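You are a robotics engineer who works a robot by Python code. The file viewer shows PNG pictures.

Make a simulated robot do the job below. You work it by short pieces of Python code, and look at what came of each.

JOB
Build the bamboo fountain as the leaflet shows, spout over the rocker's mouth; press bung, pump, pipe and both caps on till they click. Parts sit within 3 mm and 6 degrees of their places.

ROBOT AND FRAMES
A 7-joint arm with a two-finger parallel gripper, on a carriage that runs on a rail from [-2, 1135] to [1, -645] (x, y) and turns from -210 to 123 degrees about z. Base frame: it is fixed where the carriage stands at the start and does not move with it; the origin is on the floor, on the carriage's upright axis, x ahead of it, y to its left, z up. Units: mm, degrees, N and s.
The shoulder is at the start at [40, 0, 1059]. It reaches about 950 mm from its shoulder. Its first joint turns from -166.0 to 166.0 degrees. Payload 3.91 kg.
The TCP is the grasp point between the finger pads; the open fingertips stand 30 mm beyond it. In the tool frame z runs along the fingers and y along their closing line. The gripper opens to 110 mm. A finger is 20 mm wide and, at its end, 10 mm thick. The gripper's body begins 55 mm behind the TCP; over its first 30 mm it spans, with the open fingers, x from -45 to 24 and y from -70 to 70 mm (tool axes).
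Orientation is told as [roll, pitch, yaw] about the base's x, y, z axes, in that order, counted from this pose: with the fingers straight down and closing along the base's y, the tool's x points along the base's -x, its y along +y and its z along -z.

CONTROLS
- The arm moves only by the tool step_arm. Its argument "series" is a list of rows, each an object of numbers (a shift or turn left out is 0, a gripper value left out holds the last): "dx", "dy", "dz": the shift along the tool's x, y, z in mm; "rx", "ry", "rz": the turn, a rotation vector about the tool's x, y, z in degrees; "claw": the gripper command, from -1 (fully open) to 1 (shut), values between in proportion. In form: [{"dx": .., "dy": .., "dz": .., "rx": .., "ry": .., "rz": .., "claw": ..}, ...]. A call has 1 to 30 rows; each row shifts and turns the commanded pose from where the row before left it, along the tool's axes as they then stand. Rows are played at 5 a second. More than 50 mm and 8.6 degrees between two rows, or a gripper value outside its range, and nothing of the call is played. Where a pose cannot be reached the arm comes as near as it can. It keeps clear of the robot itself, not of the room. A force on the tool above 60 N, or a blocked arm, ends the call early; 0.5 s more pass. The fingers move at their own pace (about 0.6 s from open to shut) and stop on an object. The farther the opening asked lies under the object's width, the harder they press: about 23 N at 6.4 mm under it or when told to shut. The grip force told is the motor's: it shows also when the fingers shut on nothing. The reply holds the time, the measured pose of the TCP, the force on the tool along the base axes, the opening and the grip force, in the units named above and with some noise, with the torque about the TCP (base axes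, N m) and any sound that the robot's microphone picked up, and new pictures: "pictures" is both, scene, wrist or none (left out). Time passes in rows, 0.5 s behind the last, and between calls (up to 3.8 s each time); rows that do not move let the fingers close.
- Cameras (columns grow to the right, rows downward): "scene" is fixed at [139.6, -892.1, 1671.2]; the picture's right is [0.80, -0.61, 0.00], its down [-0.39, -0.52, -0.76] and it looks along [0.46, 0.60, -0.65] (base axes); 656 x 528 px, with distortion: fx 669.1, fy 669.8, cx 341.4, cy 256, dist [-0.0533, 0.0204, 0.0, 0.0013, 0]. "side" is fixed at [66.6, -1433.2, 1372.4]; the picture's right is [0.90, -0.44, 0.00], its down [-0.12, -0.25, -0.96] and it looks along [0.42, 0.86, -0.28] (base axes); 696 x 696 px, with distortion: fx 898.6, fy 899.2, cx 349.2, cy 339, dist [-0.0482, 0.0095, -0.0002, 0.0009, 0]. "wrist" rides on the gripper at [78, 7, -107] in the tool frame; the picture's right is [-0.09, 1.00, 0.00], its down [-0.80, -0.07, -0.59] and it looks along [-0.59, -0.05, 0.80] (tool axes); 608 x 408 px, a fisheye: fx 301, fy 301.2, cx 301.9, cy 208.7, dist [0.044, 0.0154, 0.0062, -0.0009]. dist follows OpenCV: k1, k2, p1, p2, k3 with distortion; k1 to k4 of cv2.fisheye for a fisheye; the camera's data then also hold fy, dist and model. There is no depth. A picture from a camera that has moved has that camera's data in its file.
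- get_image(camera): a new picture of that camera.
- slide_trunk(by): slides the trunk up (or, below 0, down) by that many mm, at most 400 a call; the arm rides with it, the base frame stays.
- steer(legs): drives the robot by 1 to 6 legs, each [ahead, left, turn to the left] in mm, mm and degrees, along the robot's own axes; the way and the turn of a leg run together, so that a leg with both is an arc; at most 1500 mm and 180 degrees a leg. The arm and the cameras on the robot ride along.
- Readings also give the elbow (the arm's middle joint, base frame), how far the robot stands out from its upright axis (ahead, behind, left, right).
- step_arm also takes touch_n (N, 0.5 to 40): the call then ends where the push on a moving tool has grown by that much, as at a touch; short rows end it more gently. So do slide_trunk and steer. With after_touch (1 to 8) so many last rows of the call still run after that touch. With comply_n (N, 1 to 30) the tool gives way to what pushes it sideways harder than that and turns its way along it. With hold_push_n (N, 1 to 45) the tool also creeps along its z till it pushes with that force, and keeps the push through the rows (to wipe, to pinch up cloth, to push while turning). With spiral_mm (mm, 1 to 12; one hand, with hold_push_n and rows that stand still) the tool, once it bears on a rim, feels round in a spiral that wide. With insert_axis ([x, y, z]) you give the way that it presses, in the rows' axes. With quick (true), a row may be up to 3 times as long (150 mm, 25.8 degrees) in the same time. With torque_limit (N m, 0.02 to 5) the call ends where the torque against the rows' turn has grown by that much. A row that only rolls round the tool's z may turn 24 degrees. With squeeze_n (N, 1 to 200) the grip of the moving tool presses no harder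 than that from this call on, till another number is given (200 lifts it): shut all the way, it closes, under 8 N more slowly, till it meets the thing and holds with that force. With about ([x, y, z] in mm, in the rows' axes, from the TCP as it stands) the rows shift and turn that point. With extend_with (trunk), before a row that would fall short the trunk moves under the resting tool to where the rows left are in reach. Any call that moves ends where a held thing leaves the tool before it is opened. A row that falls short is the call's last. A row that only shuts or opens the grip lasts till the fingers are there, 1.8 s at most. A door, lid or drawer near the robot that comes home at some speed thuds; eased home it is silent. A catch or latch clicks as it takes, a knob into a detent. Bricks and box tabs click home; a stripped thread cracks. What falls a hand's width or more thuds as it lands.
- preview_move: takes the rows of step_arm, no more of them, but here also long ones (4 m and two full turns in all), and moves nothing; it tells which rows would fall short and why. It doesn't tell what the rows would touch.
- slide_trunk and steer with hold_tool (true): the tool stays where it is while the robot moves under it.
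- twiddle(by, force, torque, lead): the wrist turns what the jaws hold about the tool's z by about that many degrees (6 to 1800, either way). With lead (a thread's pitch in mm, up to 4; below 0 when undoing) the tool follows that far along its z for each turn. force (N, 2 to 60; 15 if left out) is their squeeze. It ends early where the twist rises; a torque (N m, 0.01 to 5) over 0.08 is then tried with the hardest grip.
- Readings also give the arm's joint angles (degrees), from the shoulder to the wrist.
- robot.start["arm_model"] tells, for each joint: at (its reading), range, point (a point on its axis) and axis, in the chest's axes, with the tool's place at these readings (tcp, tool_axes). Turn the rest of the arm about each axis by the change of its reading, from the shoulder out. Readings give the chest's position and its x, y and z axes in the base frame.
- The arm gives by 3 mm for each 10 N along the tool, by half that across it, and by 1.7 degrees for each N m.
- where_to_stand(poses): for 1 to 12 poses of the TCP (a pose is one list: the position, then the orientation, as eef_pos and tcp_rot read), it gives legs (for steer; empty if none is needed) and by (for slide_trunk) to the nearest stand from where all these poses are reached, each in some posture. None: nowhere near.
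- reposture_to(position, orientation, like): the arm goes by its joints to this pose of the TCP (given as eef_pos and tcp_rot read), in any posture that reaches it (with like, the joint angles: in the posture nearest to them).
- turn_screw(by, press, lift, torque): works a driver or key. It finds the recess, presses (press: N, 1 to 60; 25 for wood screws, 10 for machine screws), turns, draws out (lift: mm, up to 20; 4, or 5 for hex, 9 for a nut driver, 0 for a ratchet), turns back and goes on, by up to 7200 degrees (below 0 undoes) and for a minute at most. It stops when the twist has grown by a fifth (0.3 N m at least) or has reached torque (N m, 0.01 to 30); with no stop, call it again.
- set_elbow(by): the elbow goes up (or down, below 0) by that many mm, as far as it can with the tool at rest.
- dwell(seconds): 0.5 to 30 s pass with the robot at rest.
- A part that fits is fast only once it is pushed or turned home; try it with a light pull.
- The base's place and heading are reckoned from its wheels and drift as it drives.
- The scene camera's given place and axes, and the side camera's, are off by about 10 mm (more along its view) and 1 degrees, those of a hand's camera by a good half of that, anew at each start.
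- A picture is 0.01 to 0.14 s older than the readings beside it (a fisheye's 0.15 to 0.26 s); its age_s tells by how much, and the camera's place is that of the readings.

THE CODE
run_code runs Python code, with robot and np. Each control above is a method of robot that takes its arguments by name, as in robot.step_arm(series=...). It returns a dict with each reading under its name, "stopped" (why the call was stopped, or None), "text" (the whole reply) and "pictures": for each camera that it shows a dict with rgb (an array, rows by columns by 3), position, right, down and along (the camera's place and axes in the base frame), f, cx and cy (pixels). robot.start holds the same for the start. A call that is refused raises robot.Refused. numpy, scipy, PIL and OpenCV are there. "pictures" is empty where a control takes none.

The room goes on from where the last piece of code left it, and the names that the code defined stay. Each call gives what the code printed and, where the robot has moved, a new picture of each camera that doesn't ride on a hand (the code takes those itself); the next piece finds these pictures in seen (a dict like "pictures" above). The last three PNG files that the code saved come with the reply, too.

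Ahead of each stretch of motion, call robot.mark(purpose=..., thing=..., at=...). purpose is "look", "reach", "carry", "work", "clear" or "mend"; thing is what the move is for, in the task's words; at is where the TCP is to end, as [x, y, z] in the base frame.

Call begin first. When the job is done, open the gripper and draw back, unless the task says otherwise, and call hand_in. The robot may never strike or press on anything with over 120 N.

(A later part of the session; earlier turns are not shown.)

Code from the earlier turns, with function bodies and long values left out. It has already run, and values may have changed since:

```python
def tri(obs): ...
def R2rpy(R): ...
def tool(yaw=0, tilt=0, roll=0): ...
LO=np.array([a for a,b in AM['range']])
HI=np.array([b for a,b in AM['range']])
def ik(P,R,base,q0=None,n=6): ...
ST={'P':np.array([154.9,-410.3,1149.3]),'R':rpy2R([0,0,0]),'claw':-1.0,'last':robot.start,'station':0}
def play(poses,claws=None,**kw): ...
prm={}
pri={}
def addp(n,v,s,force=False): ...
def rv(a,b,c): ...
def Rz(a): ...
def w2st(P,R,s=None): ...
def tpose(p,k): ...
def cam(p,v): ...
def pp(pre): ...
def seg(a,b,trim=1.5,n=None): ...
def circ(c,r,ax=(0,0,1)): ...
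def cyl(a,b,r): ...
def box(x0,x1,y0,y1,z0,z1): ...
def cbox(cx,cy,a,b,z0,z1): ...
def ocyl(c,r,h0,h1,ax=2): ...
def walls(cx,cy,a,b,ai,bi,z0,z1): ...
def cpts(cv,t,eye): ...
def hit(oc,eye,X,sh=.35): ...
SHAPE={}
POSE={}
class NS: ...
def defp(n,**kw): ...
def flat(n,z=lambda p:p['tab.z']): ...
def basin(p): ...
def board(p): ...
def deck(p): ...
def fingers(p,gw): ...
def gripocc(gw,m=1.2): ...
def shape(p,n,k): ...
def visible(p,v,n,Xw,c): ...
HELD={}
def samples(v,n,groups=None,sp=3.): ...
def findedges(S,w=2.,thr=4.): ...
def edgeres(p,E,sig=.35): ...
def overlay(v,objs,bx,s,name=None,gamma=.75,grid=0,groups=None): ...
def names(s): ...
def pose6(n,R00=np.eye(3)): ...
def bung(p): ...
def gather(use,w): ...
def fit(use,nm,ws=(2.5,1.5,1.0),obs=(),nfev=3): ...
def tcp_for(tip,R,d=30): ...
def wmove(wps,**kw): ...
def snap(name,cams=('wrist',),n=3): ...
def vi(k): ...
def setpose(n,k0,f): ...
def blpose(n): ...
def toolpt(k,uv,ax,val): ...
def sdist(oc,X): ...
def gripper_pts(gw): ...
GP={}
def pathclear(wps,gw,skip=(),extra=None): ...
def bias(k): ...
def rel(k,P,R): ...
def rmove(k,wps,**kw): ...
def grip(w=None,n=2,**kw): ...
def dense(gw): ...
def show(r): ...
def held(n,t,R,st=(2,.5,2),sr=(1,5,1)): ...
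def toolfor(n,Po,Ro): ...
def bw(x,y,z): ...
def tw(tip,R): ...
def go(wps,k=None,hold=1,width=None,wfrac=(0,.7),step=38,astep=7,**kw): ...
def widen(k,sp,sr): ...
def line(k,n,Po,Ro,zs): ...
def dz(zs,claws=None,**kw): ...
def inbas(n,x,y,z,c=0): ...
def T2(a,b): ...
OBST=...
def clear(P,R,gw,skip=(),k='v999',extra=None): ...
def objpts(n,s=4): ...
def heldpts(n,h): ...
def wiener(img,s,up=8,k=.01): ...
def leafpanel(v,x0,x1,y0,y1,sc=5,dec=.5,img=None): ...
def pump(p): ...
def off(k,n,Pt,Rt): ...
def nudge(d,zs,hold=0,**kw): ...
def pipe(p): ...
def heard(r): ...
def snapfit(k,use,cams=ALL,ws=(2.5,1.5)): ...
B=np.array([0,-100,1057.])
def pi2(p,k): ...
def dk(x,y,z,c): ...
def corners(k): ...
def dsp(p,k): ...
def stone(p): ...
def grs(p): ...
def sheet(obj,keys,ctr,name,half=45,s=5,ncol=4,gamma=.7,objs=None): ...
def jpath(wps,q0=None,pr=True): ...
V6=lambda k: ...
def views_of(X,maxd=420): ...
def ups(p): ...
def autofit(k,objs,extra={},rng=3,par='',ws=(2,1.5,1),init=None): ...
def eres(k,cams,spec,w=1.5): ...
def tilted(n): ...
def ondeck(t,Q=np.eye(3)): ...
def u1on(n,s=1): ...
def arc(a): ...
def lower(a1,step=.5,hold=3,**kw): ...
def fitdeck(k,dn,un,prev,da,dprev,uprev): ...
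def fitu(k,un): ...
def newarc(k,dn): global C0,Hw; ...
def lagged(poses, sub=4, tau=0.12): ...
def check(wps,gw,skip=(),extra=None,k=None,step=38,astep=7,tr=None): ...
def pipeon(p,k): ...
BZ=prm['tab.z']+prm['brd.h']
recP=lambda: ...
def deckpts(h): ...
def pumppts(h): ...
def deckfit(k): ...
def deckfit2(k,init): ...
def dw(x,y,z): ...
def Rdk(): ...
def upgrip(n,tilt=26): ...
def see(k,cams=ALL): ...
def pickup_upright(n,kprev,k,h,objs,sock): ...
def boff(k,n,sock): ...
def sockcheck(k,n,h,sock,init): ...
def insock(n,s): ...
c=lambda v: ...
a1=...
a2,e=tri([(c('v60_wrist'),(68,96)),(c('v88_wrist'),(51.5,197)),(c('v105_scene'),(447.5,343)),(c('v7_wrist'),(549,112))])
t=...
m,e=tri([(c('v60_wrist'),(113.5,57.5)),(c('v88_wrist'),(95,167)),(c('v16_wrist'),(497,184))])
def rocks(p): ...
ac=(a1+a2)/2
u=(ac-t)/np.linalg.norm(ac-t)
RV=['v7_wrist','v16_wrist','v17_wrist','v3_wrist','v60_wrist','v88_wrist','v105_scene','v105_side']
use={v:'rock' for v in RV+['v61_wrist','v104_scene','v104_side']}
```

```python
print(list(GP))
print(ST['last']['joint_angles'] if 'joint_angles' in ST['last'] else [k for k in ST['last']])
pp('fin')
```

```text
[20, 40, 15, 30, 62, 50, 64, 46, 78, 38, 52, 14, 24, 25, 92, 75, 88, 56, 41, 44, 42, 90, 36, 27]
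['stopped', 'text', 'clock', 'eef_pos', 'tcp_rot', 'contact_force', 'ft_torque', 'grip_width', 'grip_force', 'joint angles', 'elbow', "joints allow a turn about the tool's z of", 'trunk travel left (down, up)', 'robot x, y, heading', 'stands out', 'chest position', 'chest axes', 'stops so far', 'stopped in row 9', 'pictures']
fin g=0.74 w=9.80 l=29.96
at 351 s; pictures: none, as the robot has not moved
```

```python
def rockgrip(Po,Ro,yg=-42,tl=19,dep=7):
    Rt=Ro@tool(-90,tl); tip=Po+Ro@np.array([0,yg,0])+Rt[:,2]*dep
    return tip-Rt[:,2]*30,Rt
Po,Ro=POSE['rock'](prm,'v999'); Ro=Rz(prm['rk0.c']); Po=np.array([Po[0],Po[1],BZ+14.9])
q0=ST['last']['joint angles']; print(q0,LO,HI)
for tl in (19,25,30,35):
    Pg,Rg=rockgrip(Po,Ro,tl=tl)
    Pa=dw(0,prm['deck.uy'],74.8); Ra=Rdk()@rv(19,0,0); Pd,Rd=rockgrip(Pa,Ra,tl=tl)
    print(tl,Pg,ik(*w2st(Pg,Rg),B,q0),ik(*w2st(Pg+[0,0,100],Rg),B,q0),Pd,ik(*w2st(Pd,Rd),B,q0),ik(*w2st(Pd+[0,0,60],Rd),B,q0))
print(ST['last']['trunk travel left (down, up)'])
```

```text
[25.7, 20.0, 26.0, 115.8, -13.8, 20.6, 3.4] [-164.  -84. -147.    2. -164. -115. -172.] [164. 118. 147. 147. 164. 115. 172.]
19 [ 667.07 -463.07  901.78] (np.float64(0.0), array([ 23.,  61.,  -6.,  53., -14.,  58.,  71.])) (np.float64(0.0), array([ 24.,  56.,  -3.,  47., -16.,  69.,  69.])) [ 603.38 -159.52 1000.58] (np.float64(0.0), array([ 9., 33.,  5., 88., -3., 60., 81.])) (np.float64(0.0), array([12., 30.,  8., 83., -4., 68., 82.]))
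25 [ 667.06 -460.83  900.88] (np.float64(0.0), array([ 19.,  60., -11.,  57., -16.,  54.,  75.])) (np.float64(0.0), array([ 21.,  54.,  -7.,  53., -19.,  64.,  72.])) [ 603.16 -157.13 1000.45] (np.float64(0.0), array([ 3., 32., -1., 89., -6., 58., 84.])) (np.float64(0.0), array([  8.,  29.,   6.,  84., -10.,  66.,  86.]))
30 [ 667.06 -459.05  899.95] (np.float64(0.0), array([ 15.,  60., -15.,  60., -19.,  51.,  79.])) (np.float64(0.0), array([ 17.,  53., -11.,  56., -21.,  61.,  76.])) [ 602.98 -155.15 1000.15] (np.float64(0.0), array([-3., 32., -7., 90., -9., 57., 87.])) (np.float64(0.0), array([  5.,  29.,   4.,  85., -14.,  66.,  90.]))
35 [ 667.05 -457.36  898.87] (np.float64(0.0), array([ 11.,  60., -20.,  63., -21.,  48.,  83.])) (np.float64(0.0), array([ 14.,  53., -15.,  59., -24.,  58.,  79.])) [ 602.81 -153.21  999.69] (np.float64(0.0), array([ -3.,  32.,  -4.,  90., -16.,  57.,  93.])) (np.float64(0.0), array([  1.,  29.,   2.,  86., -19.,  65.,  93.]))
[-503.0, 87.0]
at 351 s; pictures: none, as the robot has not moved
```

```python
defp('u2s',x=(0,.5),y=(0,.5),z=(0,.5),a=(0,1),b=(0,1),c=(0,1)) if 'u2s.x' not in prm else None
setpose('u2',106,insock('u2s',-1))
P,R=tpose(prm,'v105'); P1=P-R[:,2]*60
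c=check([(P1,R)],44,skip=('rec',),tr='u2'); print(c)
assert min(c.values())>5
robot.mark(purpose='clear',thing='second upright',at=P1.round().tolist())
grip(44,2)
P0=ST['P'].copy(); Rr=ST['R']
r=play([(P0-Rr[:,2]*d,Rr) for d in (10,22,36,50,60)],touch_n=4); print(r['stopped'])
see('v106')
sheet('u2',['v106_wrist','v106_scene','v106_side'],dw(0,-25,70),'a.png',half=50,s=5,ncol=3,objs=['u1','u2'])
```

```text
u2 [10, 10, 10, 10, 11, 11, 11, 13, 15, 16, 18, 19]
{'u1': 29.9, 'u2': 9.7, 'deck': 36.0}
t 352.0 pos [569.3, -122.8, 999.0] rot [0.1, -26.1, 5.3] F [0.3, 0.08, 0.25] T [-0.01, 0.0, -0.02] grip 44.7 0.0 q [26, 20, 26, 116, -14, 21, 3] trunk 1058.4
   >> stops so far: 1, the hardest at 64 N
   err [ 0.  -0.1  0. ] [0. 0. 0.]
t 354.8 pos [544.3, -124.7, 1055.1] rot [0.0, -26.1, 5.3] F [-0.4, 0.2, -0.9] T [0.03, -0.02, -0.01] grip 44.7 0.0 q [32, 12, 32, 117, -6, 27, -4] trunk 1058.4
   >> stops so far: 1, the hardest at 64 N
   err [1.3 0.5 2.2] [-0.09 -0.01 -0.04]
None
at 355 s; pictures: scene, side, a.png
```

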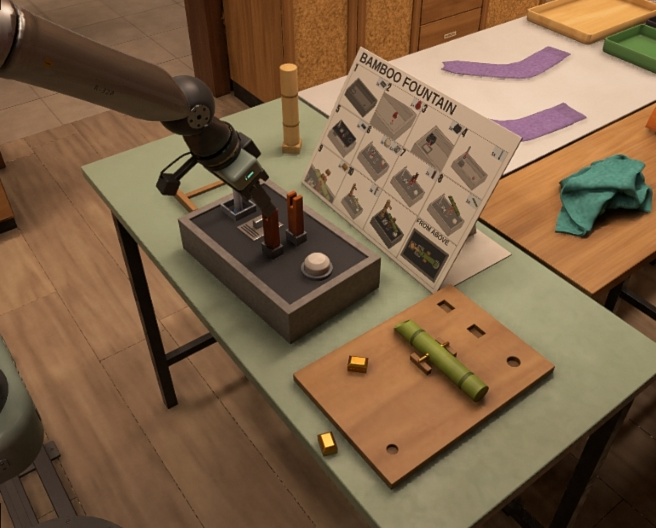

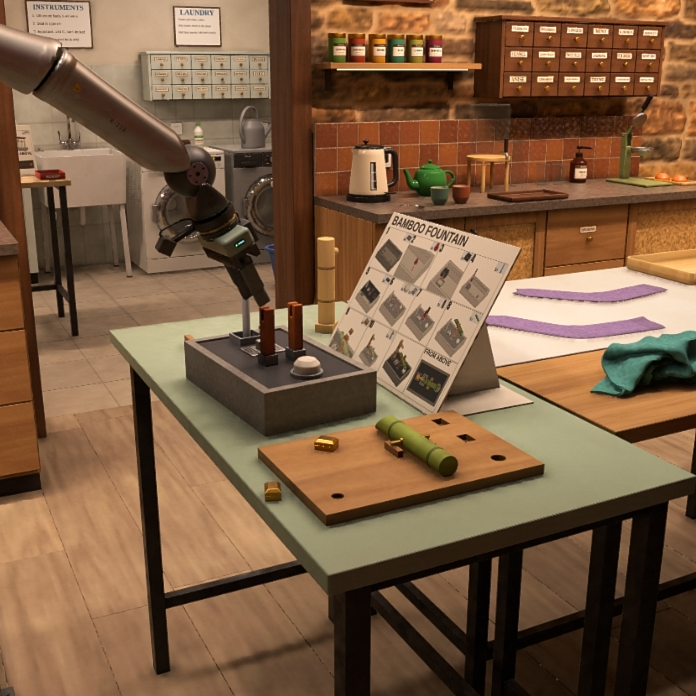

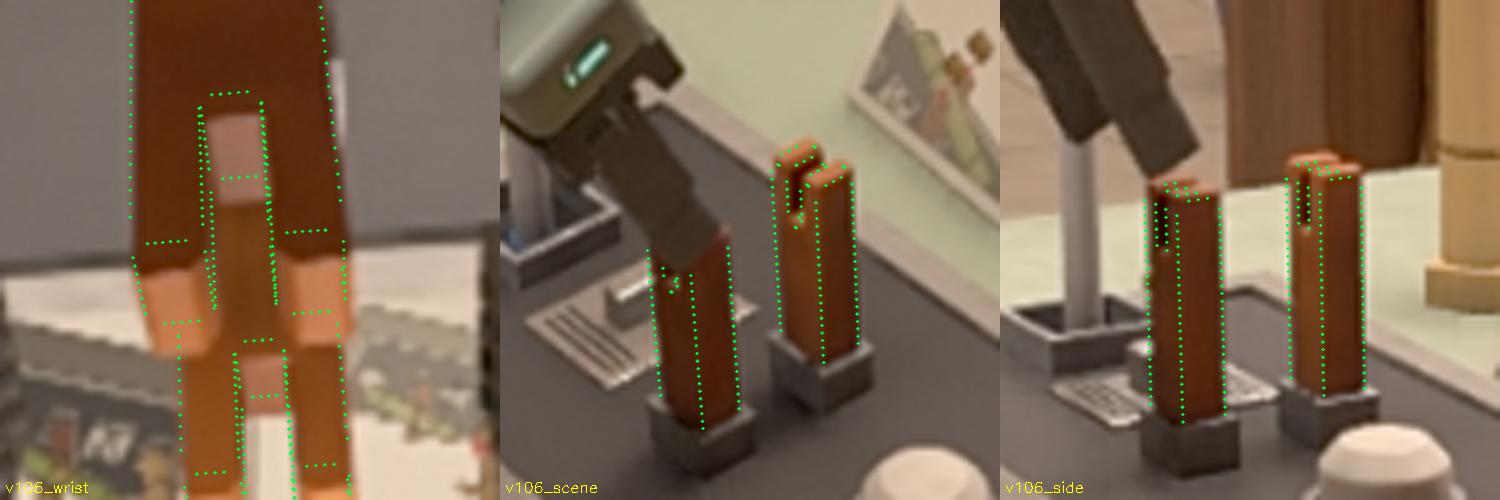

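```python
widen('v106',2,.2)
for n in ('u1s','u2s'):
    for c_,s in zip('xyzabc',(.4,.4,.7,2,2,1.5)): pri[n+'.'+c_]=(0,s)
fit({'v106_wrist':'deck gr:ft,ht'},V6('v106'),ws=(4,2.5,1.5)); pp('v106')
fit({'v106_wrist':'deck gr:ft,ht u1 u2','v106_scene':'u1 u2','v106_side':'u1 u2'},V6('v106')+' u1s u2s',ws=(3,2,1.5,1)); pp('v106 u1s u2s')
overlay('v106_wrist',['u1','u2','deck','gr'],(180,20,480,270),4,'a.png')
sheet('u2',['v106_wrist','v106_scene','v106_side'],dw(0,-25,70),'b.png',half=50,s=5,ncol=3,objs=['u1','u2'])
for n in('u1','u2'):
    P,R=POSE[n](prm,'v999'); print(n,Rdk().T@(P-dw(0,0,0)))
```

```text
w 4 n 387 mad 0.47
w 2.5 n 384 mad 0.33
w 1.5 n 381 mad 0.35
v106 x=0.26(0.16) y=-0.91(0.14) z=-2.97(0.11) a=0.15(0.04) b=-0.20(0.07) c=-0.07(0.04)
w 3 n 753 mad 0.42
w 2 n 747 mad 0.41
w 1.5 n 736 mad 0.4
w 1 n 722 mad 0.39
v106 x=0.39(0.15) y=-0.95(0.13) z=-2.95(0.10) a=0.15(0.04) b=-0.16(0.06) c=-0.05(0.04)
u1s x=0.14(0.25) y=-0.58(0.28) z=1.18(0.12) a=-0.04(0.20) b=0.29(0.20) c=-0.68(0.32)
u2s x=0.21(0.22) y=-0.17(0.15) z=1.47(0.16) a=0.17(0.11) b=0.05(0.20) c=-0.01(0.31)
u1 [ 26.65 -25.66  94.53]
u2 [-25.74 -25.6   94.81]
at 355 s; pictures: a.png, b.png
```

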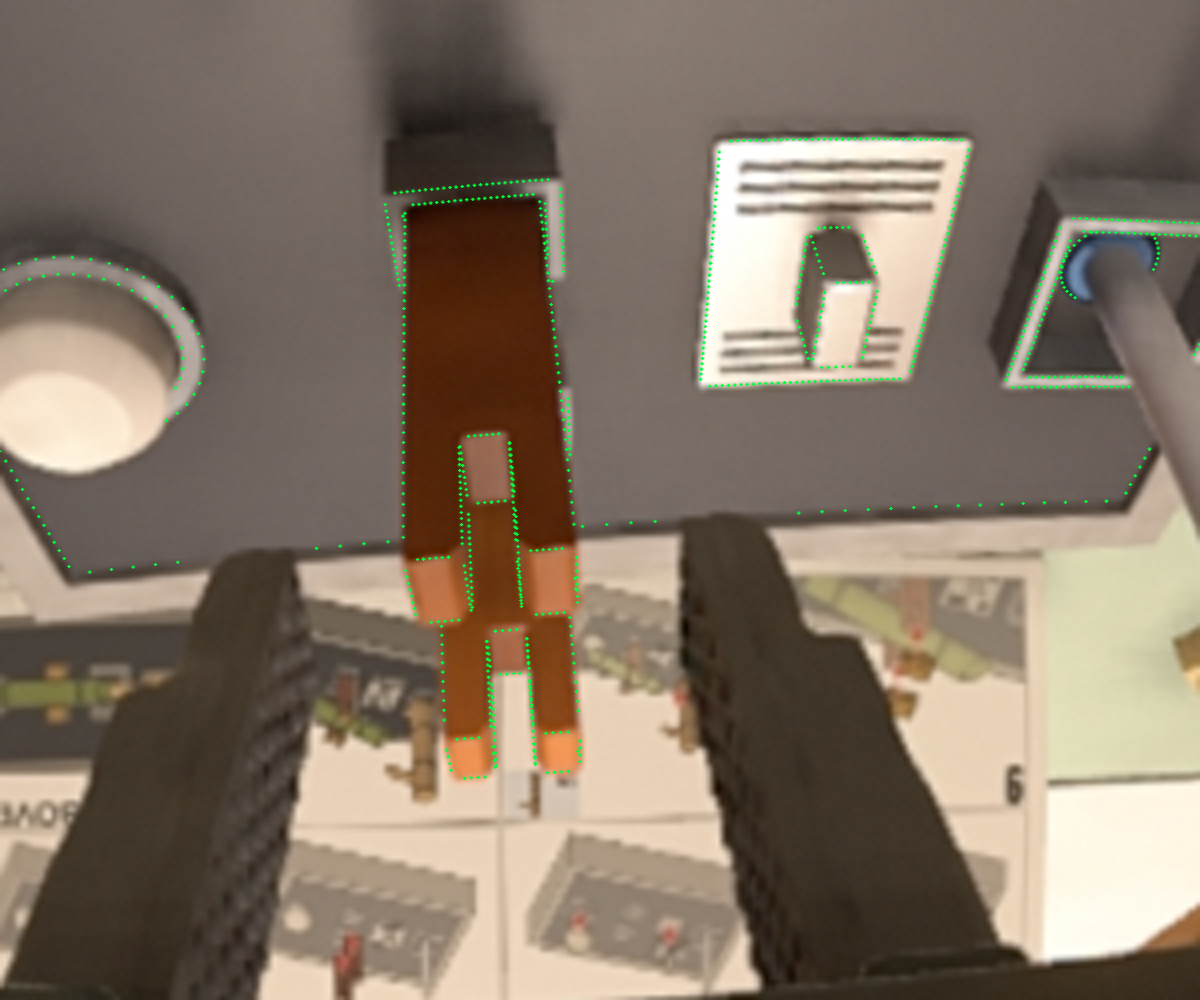

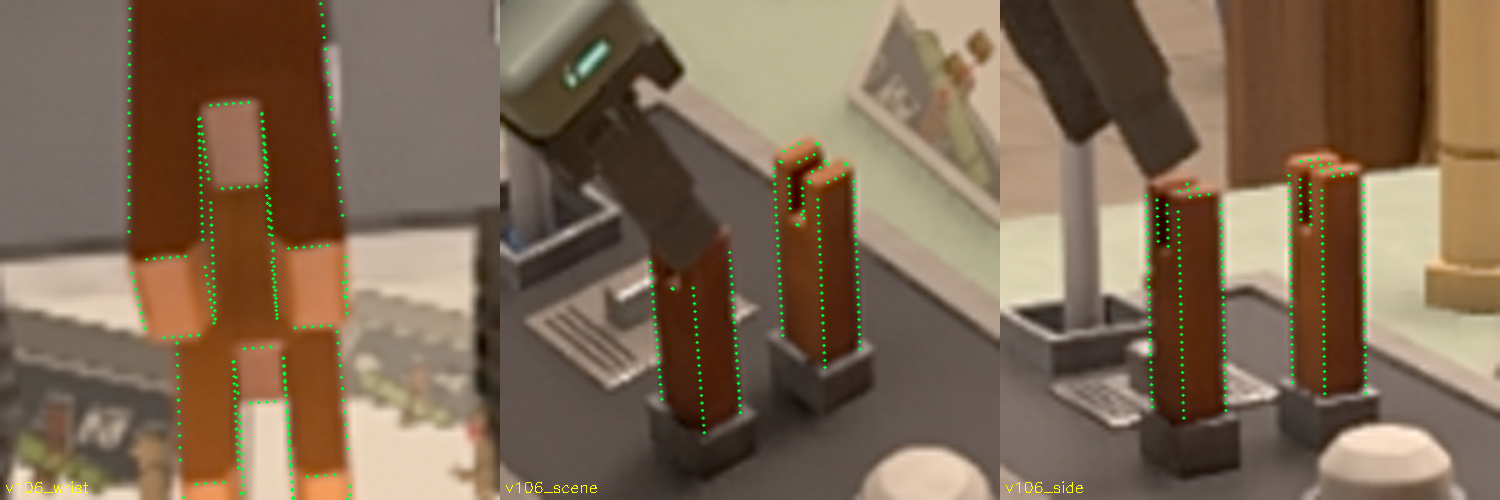

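```python
Po,_=POSE['rock'](prm,'v999'); Ro=Rz(prm['rk0.c']); Po=np.array([Po[0],Po[1],BZ+14.9])
Pg,Rg=rockgrip(Po,Ro,tl=19)
P,R=tpose(prm,'v106')
wps=[(np.array([556,-175,1075.]),tool(-8,25)),(np.array([620,-340,1040.]),tool(-60,21)),(Pg-Rg[:,2]*50,Rg)]
c=check(wps,52,skip=('rec',),tr='u2'); print(c); assert min(c.values())>15
qs=jpath(wps,ST['last']['joint angles'],pr=False); print(np.round(qs[-1]))
robot.mark(purpose='reach',thing='rocker',at=Pg.round().tolist())
r=go(wps,hold=4,width=52,wfrac=(.3,.7))
see('v107'); widen('v107',2,.2)
overlay('v107_wrist',['rock','brd'],(100,0,500,270),3,'a.png');
```

```text
u2 [23, 24, 23, 23, 23, 25, 26, 27, 28, 29, 30, 33, 37, 40, 40, 40, 40, 40, 40, 40, 40, 40, 40, 40, 40, 40, 40, 40, 40, 40, 40, 40, 40, 40, 40, 40, 40, 40, 40, 40, 40, 40, 40, 40, 40, 40, 40, 40, 40, 40, 40, 40, 40, 40]
{'u2': 22.6, 'rock': 31.6}
[ 23.  56.  -3.  54. -17.  62.  73.]
t 358.9 pos [667.3, -449.3, 949.8] rot [-0.2, -19.0, -89.7] F [0.08, -0.19, 0.03] T [0.0, 0.01, 0.02] grip 52.4 0.1 q [22, 56, -3, 55, -16, 62, 72] trunk 1058.3
   >> stops so far: 1, the hardest at 64 N
   err [-0.1 -1.3  0.9] [-0.    0.19  0.03]
at 359 s; pictures: scene, side, a.png
```

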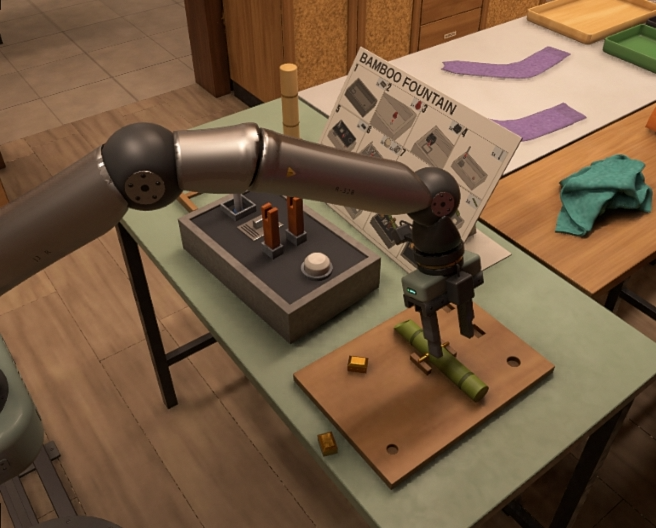

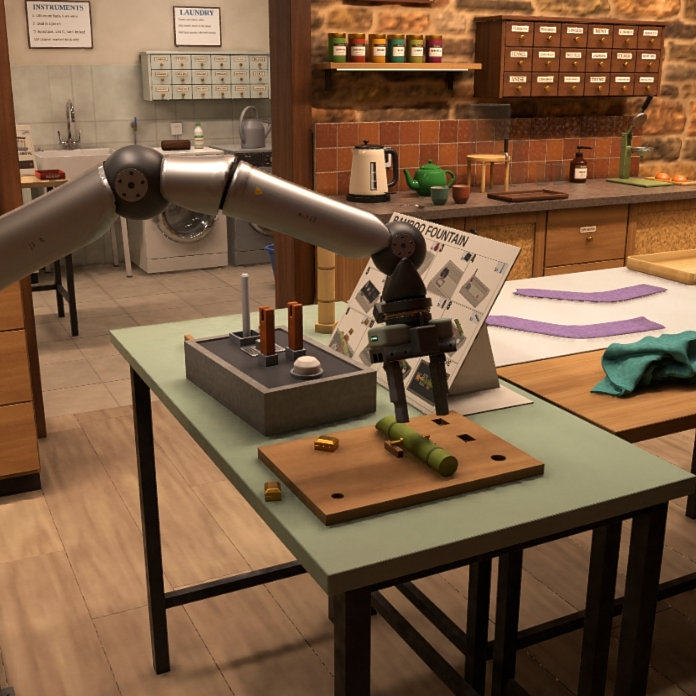

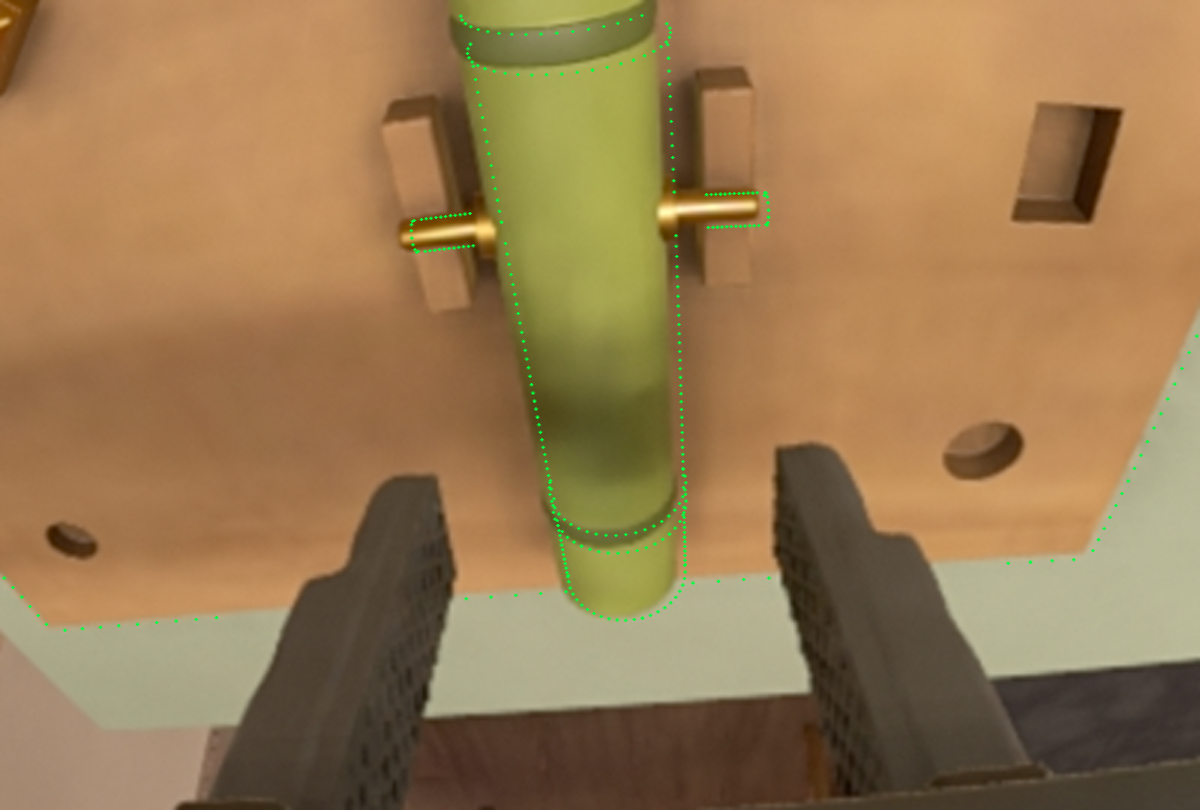

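```python
prm['v107.x']=1.8
fit({'v107_wrist':'rock brd','v107_scene':'fin','v107_side':'fin'},V6('v107'),ws=(4,2.5,1.5,1)); pp('v107')
use={v:'rock' for v in RV+['v61_wrist','v104_scene','v104_side']}; use['v107_wrist']='rock brd'
fit(use,V6('v107')+' rk.r rk.Lt rk.n1 rk.n2 rk.nw rk.al rk.ar rk0',ws=(1.5,1)); pp('rk rk0 v107')
overlay('v107_wrist',['rock','brd'],(210,0,390,220),5,'a.png');
```

```text
w 4 n 334 mad 0.4
w 2.5 n 324 mad 0.38
w 1.5 n 320 mad 0.37
w 1 n 312 mad 0.34
v107 x=2.08(0.06) y=-0.91(0.06) z=0.75(0.08) a=-0.02(0.06) b=0.06(0.03) c=0.08(0.04)
w 1.5 n 1888 mad 0.5
w 1 n 1790 mad 0.46
rk r=14.83(0.02) ri=12.75 Lt=99.83(0.06) n1=70.21(0.06) n2=35.87(0.05) nw=3.01(0.03) m=74.36 md=12.54 al=30.54(0.04) cl=19.00 ar=2.91(0.03) az=0.00
rk0 x=666.92(0.02) y=-428.66(0.03) z=879.46(0.03) a=0.06(0.03) b=-1.05(0.10) c=0.20(0.02)
v107 x=2.01(0.07) y=-0.75(0.08) z=0.83(0.09) a=-0.06(0.06) b=0.04(0.03) c=0.03(0.04)
at 359 s; pictures: a.png
```

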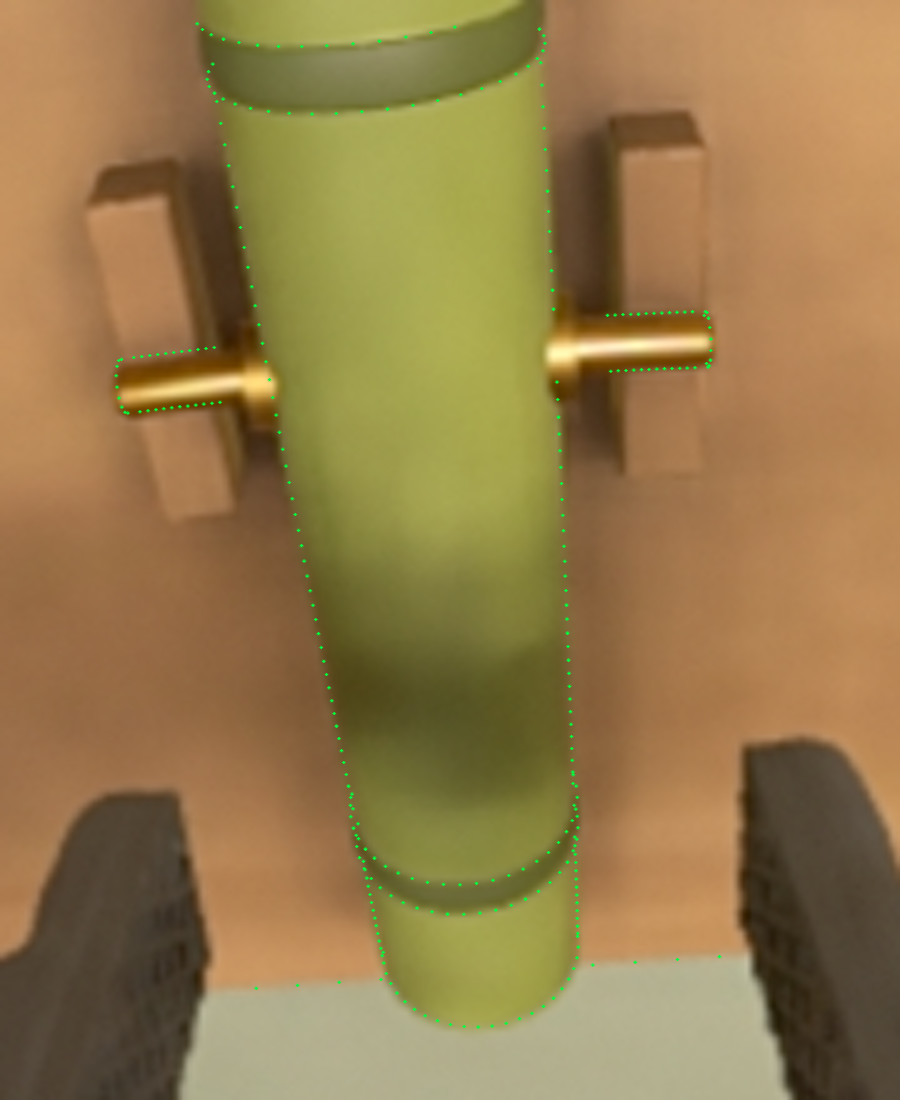

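```python
Po,Rfull=POSE['rock'](prm,'v999'); Ro=Rz(prm['rk0.c'])
Pg,Rg=rockgrip(Po,Ro,tl=19,dep=7)
print(clear(Pg,Rg,52,skip=('rec',)))
r=go([(Pg-Rg[:,2]*12,Rg),(Pg,Rg)],k='v107',hold=1,step=20)
r=grip(None,3)
see('v108'); widen('v108',2,.2)
for c_ in 'xyzabc': prm['v108.'+c_]=prm['v107.'+c_]
fit({'v108_wrist':'brd','v108_scene':'fin','v108_side':'fin'},V6('v108'),ws=(3,2,1.5,1)); pp('v108')
overlay('v108_wrist',['rock','brd'],(130,0,480,270),3,'a.png');
```

```text
{'table': 19.9, 'brd': 4.5, 'rock': 11.9}
t 360.4 pos [666.4, -463.7, 901.3] rot [-0.1, -19.0, -89.7] F [0.1, 0.0, 0.7] T [0.02, 0.0, -0.02] grip 52.4 0.1 q [23, 60, -4, 55, -16, 58, 72] trunk 1058.3
   >> stops so far: 1, the hardest at 64 N
   err [ 1.2 -1.5  1.8] [-0.09  0.35  0.11]
t 361.4 pos [666.5, -463.5, 900.9] rot [0.1, -19.2, -89.9] F [-0.1, -0.02, 0.03] T [0.01, -0.01, 0.0] grip 28.1 23.3 q [23, 60, -4, 55, -16, 57, 73] trunk 1058.3
   >> stops so far: 1, the hardest at 64 N
   err [ 1.3 -1.3  1.4] [-0.28  0.16 -0.02]
w 3 n 75 mad 0.08
w 2 n 76 mad 0.11
w 1.5 n 75 mad 0.11
w 1 n 75 mad 0.11
v108 x=0.83(0.46) y=-0.78(0.37) z=0.51(0.14) a=-0.17(0.10) b=-0.07(0.08) c=0.07(0.12)
at 361 s; pictures: scene, side, a.png
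```

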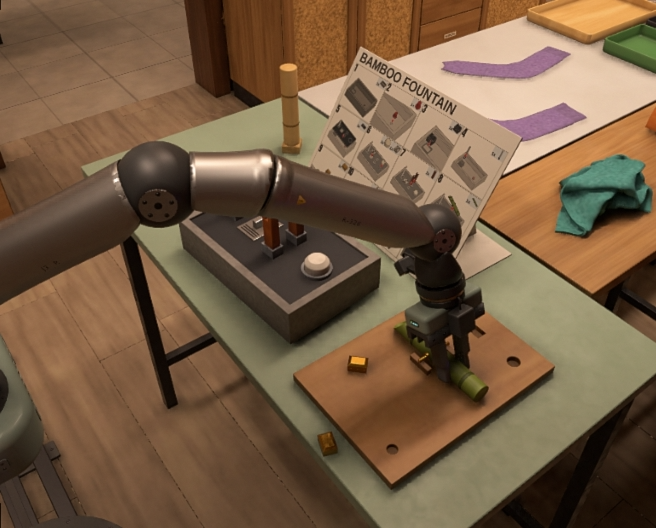

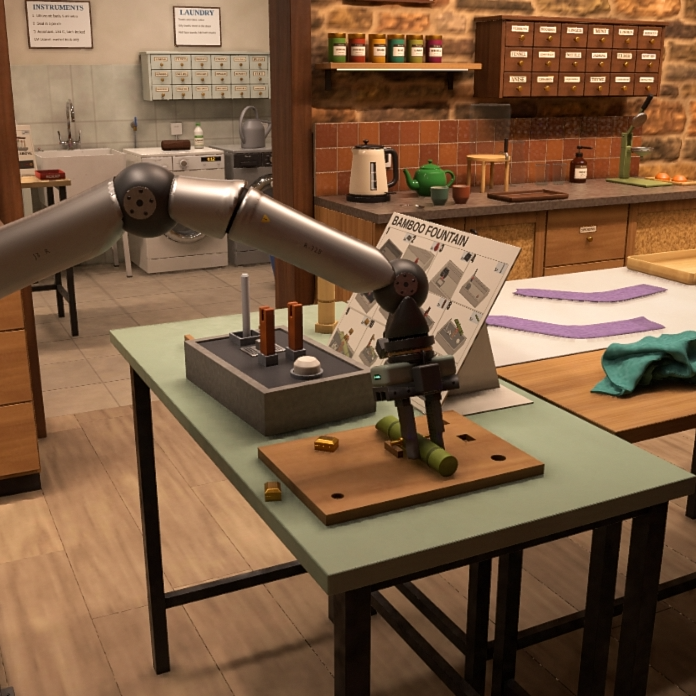

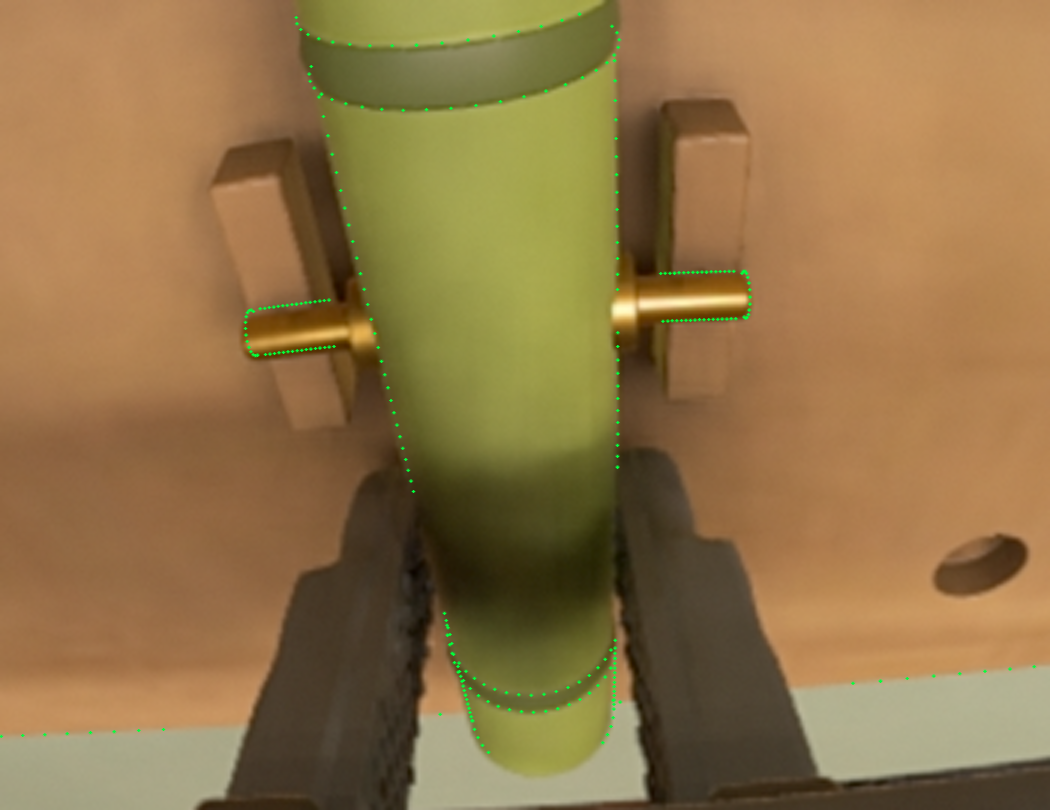

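```python
P,R=tpose(prm,'v108'); Po,Ro=POSE['rock'](prm,'v108')
setpose('rock',108,held('hr',R.T@(Po-P),R.T@Ro,st=(1.5,1,1.5),sr=(1.5,3,1.5))); HELD['v108']='rock'
fit({'v108_wrist':'rock'},'hr',ws=(2,1.5,1)); pp('hr')
def axpose(h,th=18.5):
    a=POSE['u1'](prm,'v999')[0]; b=POSE['u2'](prm,'v999')[0]; m=(a+b)/2; x=(a-b); x[2]=0
    Rr=Rz(np.degrees(np.arctan2(x[1],x[0])))@rv(th,0,0); return m+[0,0,h],Rr
Pa,Ra=axpose(26); Pt,Rt=toolfor('hr',Pa,Ra); print(Pa,Pt,R2rpy(Rt))
wps=[(P+[0,2,35],R),toolfor('hr',[650,-370,990],Rz(2)@rv(10,0,0)),toolfor('hr',[615,-230,1052],Rz(4.5)@rv(17,0,0)),(Pt+[2,-22,10],Rt),(Pt,Rt)]
c=check(wps,28,skip=('rec','rock'),extra=heldpts('rock','hr'),tr='u1'); print(c)
c2=check(wps,28,skip=('rec','rock')); print(c2)
```

```text
w 2 n 213 mad 0.6
w 1.5 n 209 mad 0.63
w 1 n 198 mad 0.57
hr x=40.35(0.05) y=0.09(0.03) z=7.85(0.15) a=0.96(0.13) b=0.30(0.09) c=-0.10(0.05)
[ 600.28 -120.42 1037.12] [ 603.92 -160.43 1045.85] [  0.11  -1.25 -84.64]
u1 [40, 40, 40, 40, 40, 40, 40, 40, 40, 40, 40, 40, 40, 40, 40, 40, 40, 40, 40, 40, 40, 40, 40, 40, 40, 40, 40, 40, 40, 40, 40, 40, 40, 37, 33, 30, 26, 23, 20, 18, 17, 16, 15, 14, 14]
{'table': 14.7, 'brd': -0.7, 'u1': 13.5, 'u2': 13.4}
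{'table': 19.6, 'brd': 4.1, 'u1': 19.6, 'u2': 19.7}
at 361 s; pictures: none, as the robot has not moved
```

```python
robot.mark(purpose='carry',thing='rocker',at=(Pt-[0,0,44]).round().tolist())
r=go(wps,hold=4,step=32)
see('v109'); HELD['v109']='rock'; widen('v109',2,.15)
autofit('v109','u1 u2 deck:uo,ui,ro,ri gr:ft,ht',extra={'v109_scene':'rock','v109_side':'rock'})
overlay('v109_wrist',['rock','u1','u2','deck','gr'],(130,0,480,270),4,'a.png');
```

```text
t 365.3 pos [605.8, -162.7, 1047.2] rot [0.0, -1.5, -85.0] F [0.11, -0.3, -0.42] T [-0.03, 0.01, 0.02] grip 28.1 22.8 q [12, 30, 9, 84, -7, 65, 84] trunk 1058.0
   >> stops so far: 1, the hardest at 64 N
   err [ 1.4 -1.   1.5] [-0.26  0.08 -0.35]
[(-68, [1.2, -0.0, 1.3]), (-46, [-0.8, -0.1, 1.7]), (-31, [1.6, 1.8, -1.4]), (-27, [1.5, -1.8, -0.2]), (-23, [-1.0, -1.6, 2.0])]
w 2 n 246 mad 0.8
w 1.5 n 244 mad 0.65
w 1 n 236 mad 0.55
v109 x=1.54(0.08) y=-0.44(0.05) z=-0.58(0.08) a=0.09(0.05) b=0.06(0.08) c=-0.02(0.05)
at 365 s; pictures: scene, side, a.png
```

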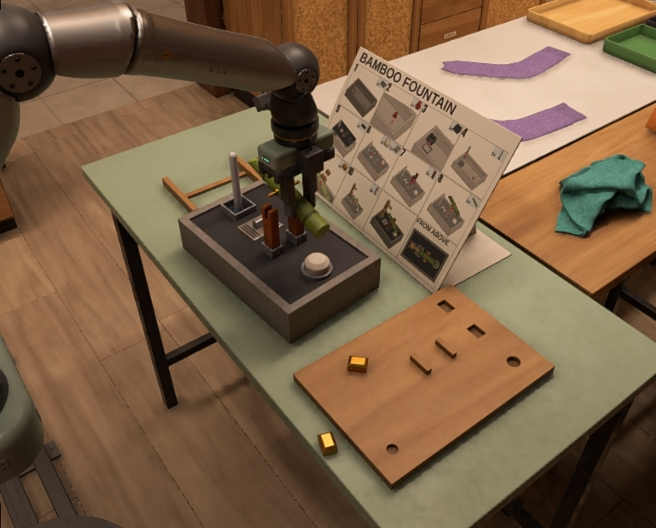

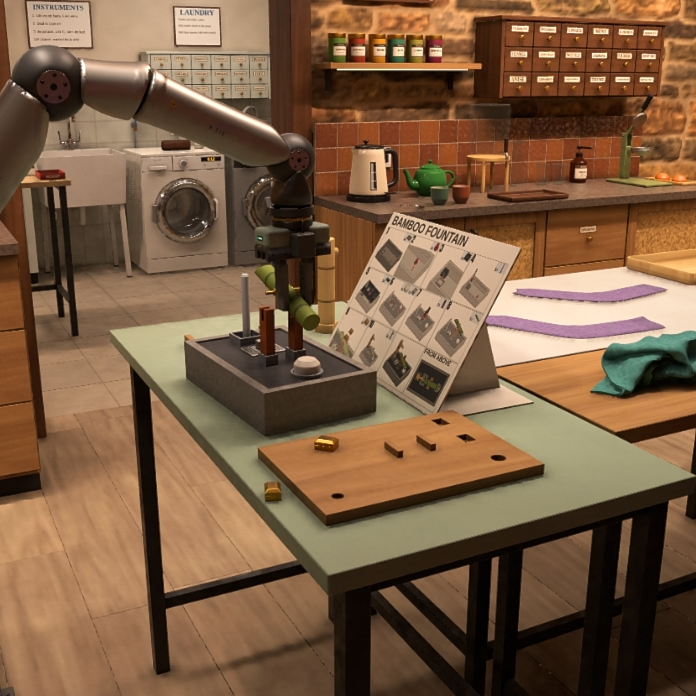

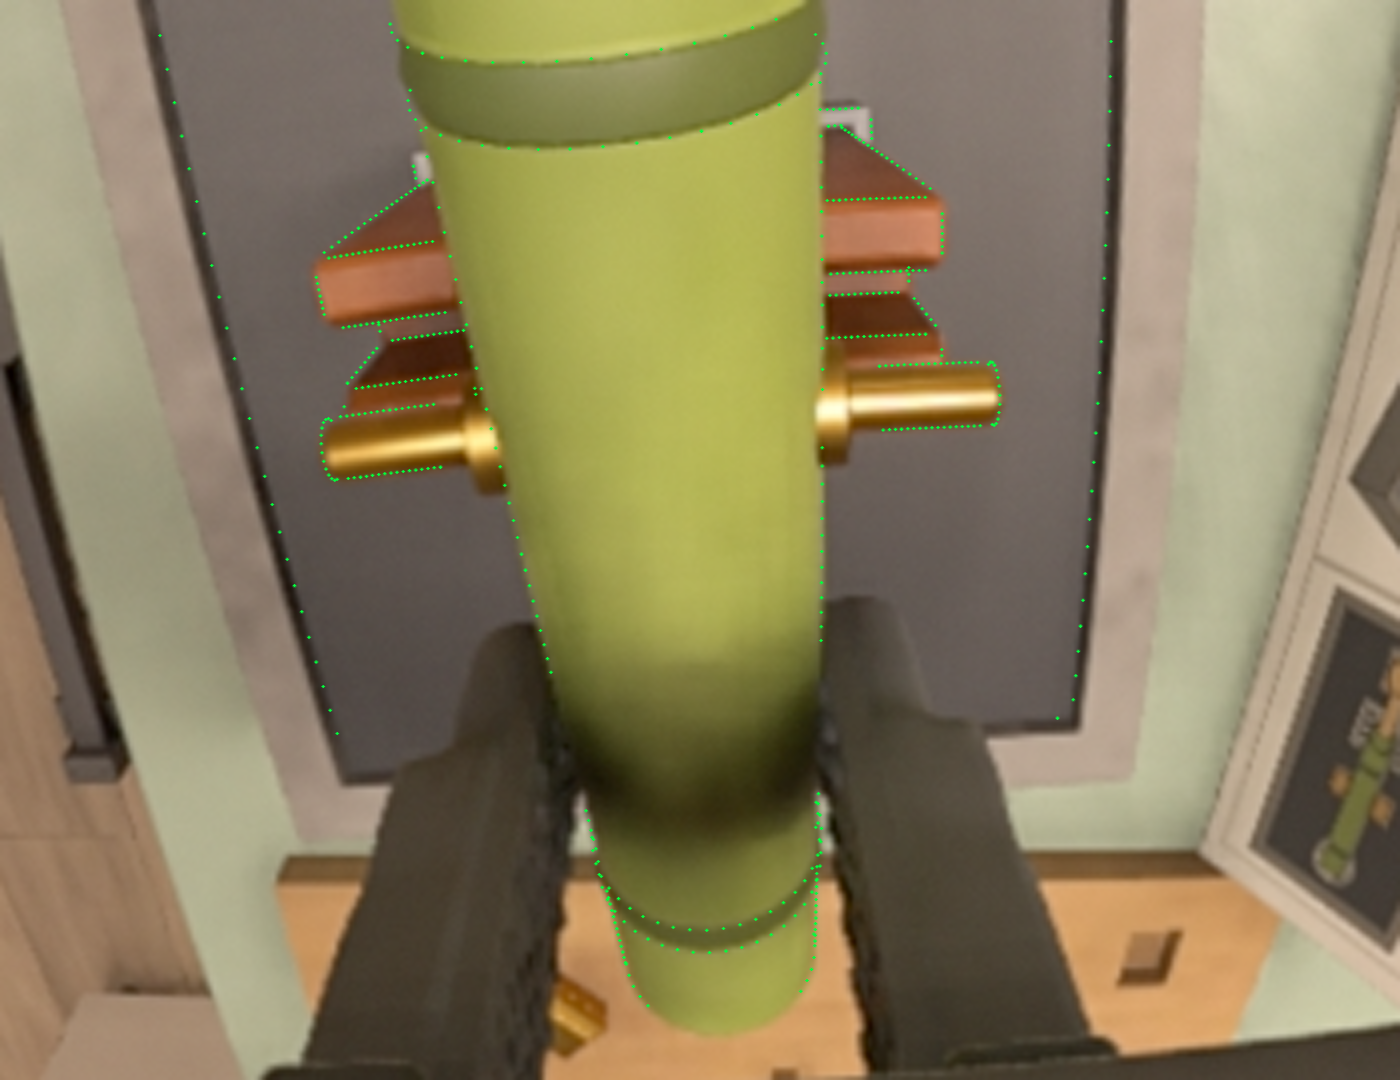

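```python
addp('rk.rr',15.8,1,True); addp('rk.co',17,1,True); addp('rk.cr',6,1,True)
_rocks=rocks
def rocks2(p):
    C,oc=_rocks(p); o=NS(p,'rk')
    C['ring']=[circ((0,y+s*o.nw,0),o.rr,(0,1,0)) for y in(-o.n1,o.n2) for s in(-1,1)]
    C['col']=[circ((s*o.co,0,0),o.cr,(1,0,0)) for s in(-1,1)]
    return C,oc+[ocyl((0,0,0),o.cr,-o.co,o.co,0)]
SHAPE['rock']=rocks2
use={v:'rock' for v in RV+['v61_wrist','v104_scene','v104_side','v108_wrist','v109_scene','v109_side']}; use['v107_wrist']='rock brd'
use['v109_wrist']='rock u1 u2 deck gr:ft,ht'
use.update({'v106_wrist':'deck gr:ft,ht u1 u2','v106_scene':'u1 u2','v106_side':'u1 u2','v107_scene':'u1 u2','v107_side':'u1 u2'})
fit(use,V6('v107')+' '+V6('v109')+' '+V6('v106')+' rk.r rk.rr rk.co rk.cr rk.Lt rk.n1 rk.n2 rk.nw rk.al rk.ar rk0 hr u1s u2s',ws=(2,1.5,1)); pp('rk rk0 hr v109 u1s u2s')
Pa,Ra=axpose(0,0); off('v109','rock',Pa,Ra)
overlay('v109_wrist',['rock','u1','u2','deck','gr'],(190,0,400,150),7,'a.png');
```

```text
w 2 n 3809 mad 0.47
w 1.5 n 3693 mad 0.42
w 1 n 3544 mad 0.4
rk r=14.96(0.02) ri=12.75 Lt=99.76(0.06) n1=70.00(0.05) n2=36.03(0.03) nw=3.02(0.02) m=74.36 md=12.54 al=30.49(0.03) cl=19.00 ar=2.86(0.02) az=0.00 rr=14.98(0.03) co=16.69(0.03) cr=6.01(0.07)
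rk0 x=666.82(0.02) y=-428.76(0.03) z=879.62(0.03) a=0.09(0.03) b=-0.68(0.09) c=0.19(0.02)
hr x=39.90(0.04) y=0.08(0.02) z=8.68(0.11) a=1.20(0.08) b=-0.06(0.06) c=-0.22(0.03)
v109 x=1.39(0.09) y=-0.37(0.10) z=0.05(0.11) a=0.12(0.06) b=0.02(0.05) c=-0.06(0.05)
u1s x=0.26(0.15) y=-0.46(0.15) z=1.17(0.10) a=0.08(0.11) b=0.20(0.12) c=-0.65(0.24)
u2s x=0.24(0.17) y=-0.16(0.12) z=1.47(0.10) a=0.19(0.09) b=0.06(0.13) c=0.80(0.23)
v109 offset [ 2.83 -2.67 26.22] rot [18.03  0.32 -0.31] bias [ 2.76 -1.99  1.11]
at 365 s; pictures: a.png
```

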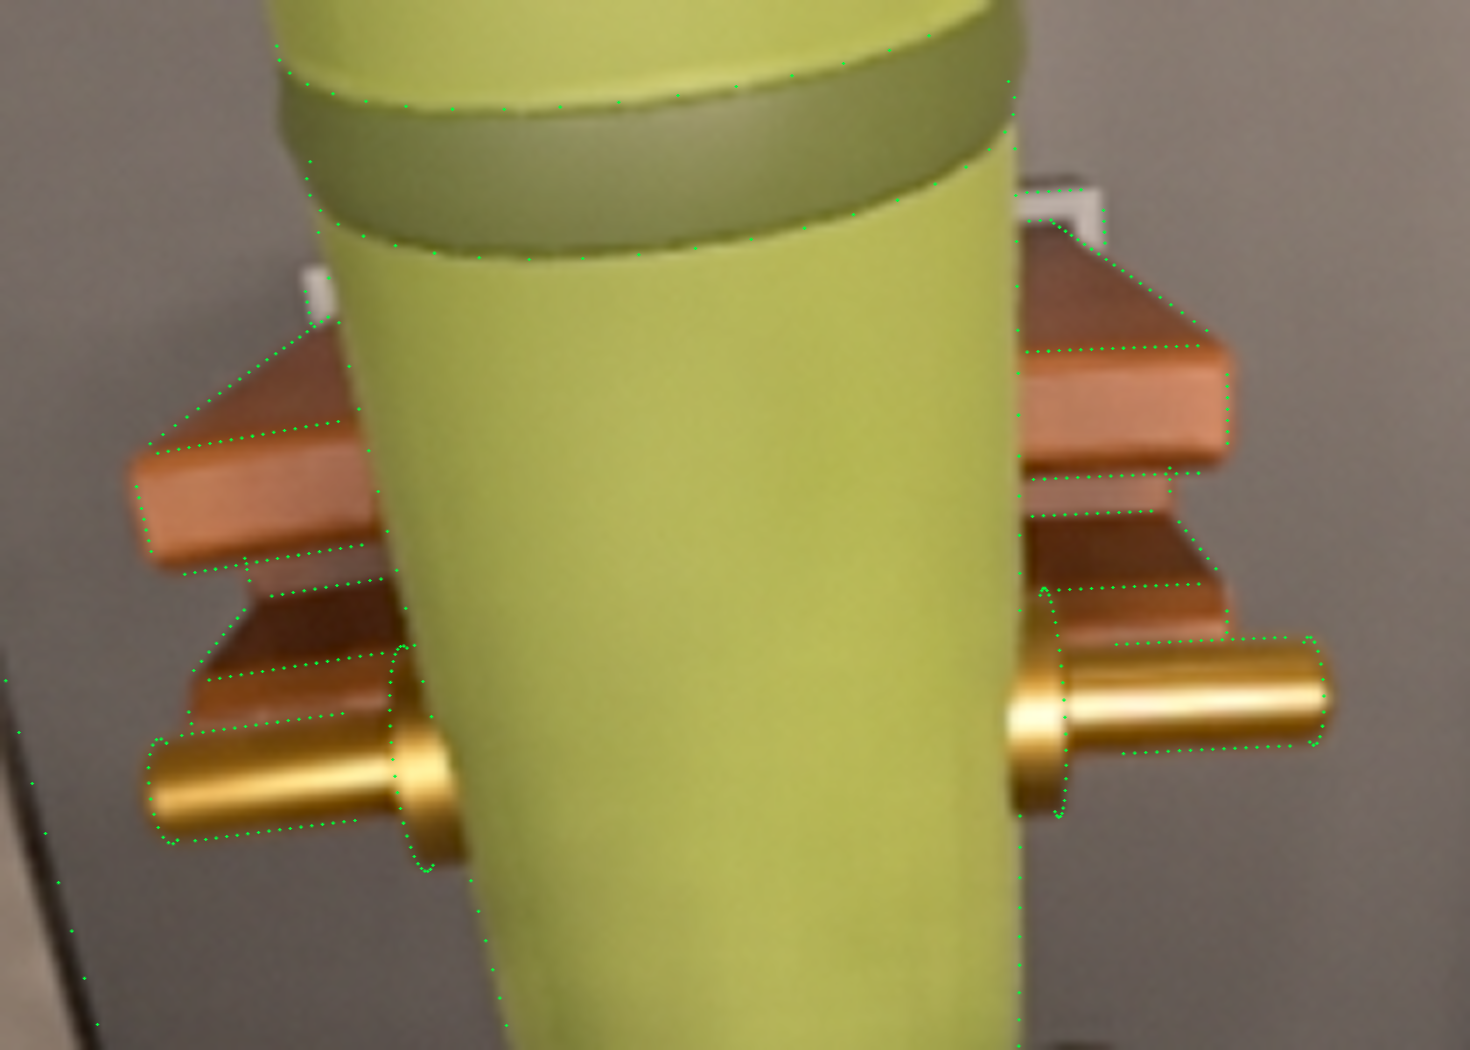

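```python
Pa,Ra=axpose(0,18.3)
poses=line('v109','hr',Pa,Ra,[24,20,14,8,8,8,8])
r=play(poses,touch_n=3)
see('v110'); HELD['v110']='rock'; widen('v110',2,.15)
autofit('v110','u1 u2 deck gr:ft,ht',extra={'v110_scene':'rock','v110_side':'rock'},init='v109')
off('v110','rock',*axpose(0,0))
overlay('v110_wrist',['rock','u1','u2','deck','gr'],(190,0,400,150),7,'a.png');
```

```text
t 366.9 pos [602.4, -160.4, 1029.5] rot [0.4, -1.0, -84.6] F [-0.11, 0.02, -0.69] T [-0.04, -0.01, -0.02] grip 28.1 23.2 q [12, 31, 9, 87, -6, 62, 84] trunk 1058.0
   >> stops so far: 1, the hardest at 64 N
   err [ 0.9 -1.1  2.2] [-0.02  0.07 -0.19]
[(-136, [1.0, -0.5, -0.2]), (-92, [-0.1, -1.2, -3.0]), (-76, [3.9, -0.5, -1.0]), (-65, [4.1, 1.4, 0.1]), (-53, [-1.6, -2.5, -0.8])]
w 2 n 335 mad 0.5
w 1.5 n 335 mad 0.5
w 1 n 326 mad 0.48
v110 x=1.13(0.05) y=-0.50(0.03) z=-0.20(0.07) a=0.03(0.04) b=0.06(0.04) c=-0.00(0.04)
v110 offset [-0.67  0.08  8.83] rot [18.39  0.06  0.22] bias [ 2.24 -1.98  1.87]
at 367 s; pictures: scene, side, a.png
```

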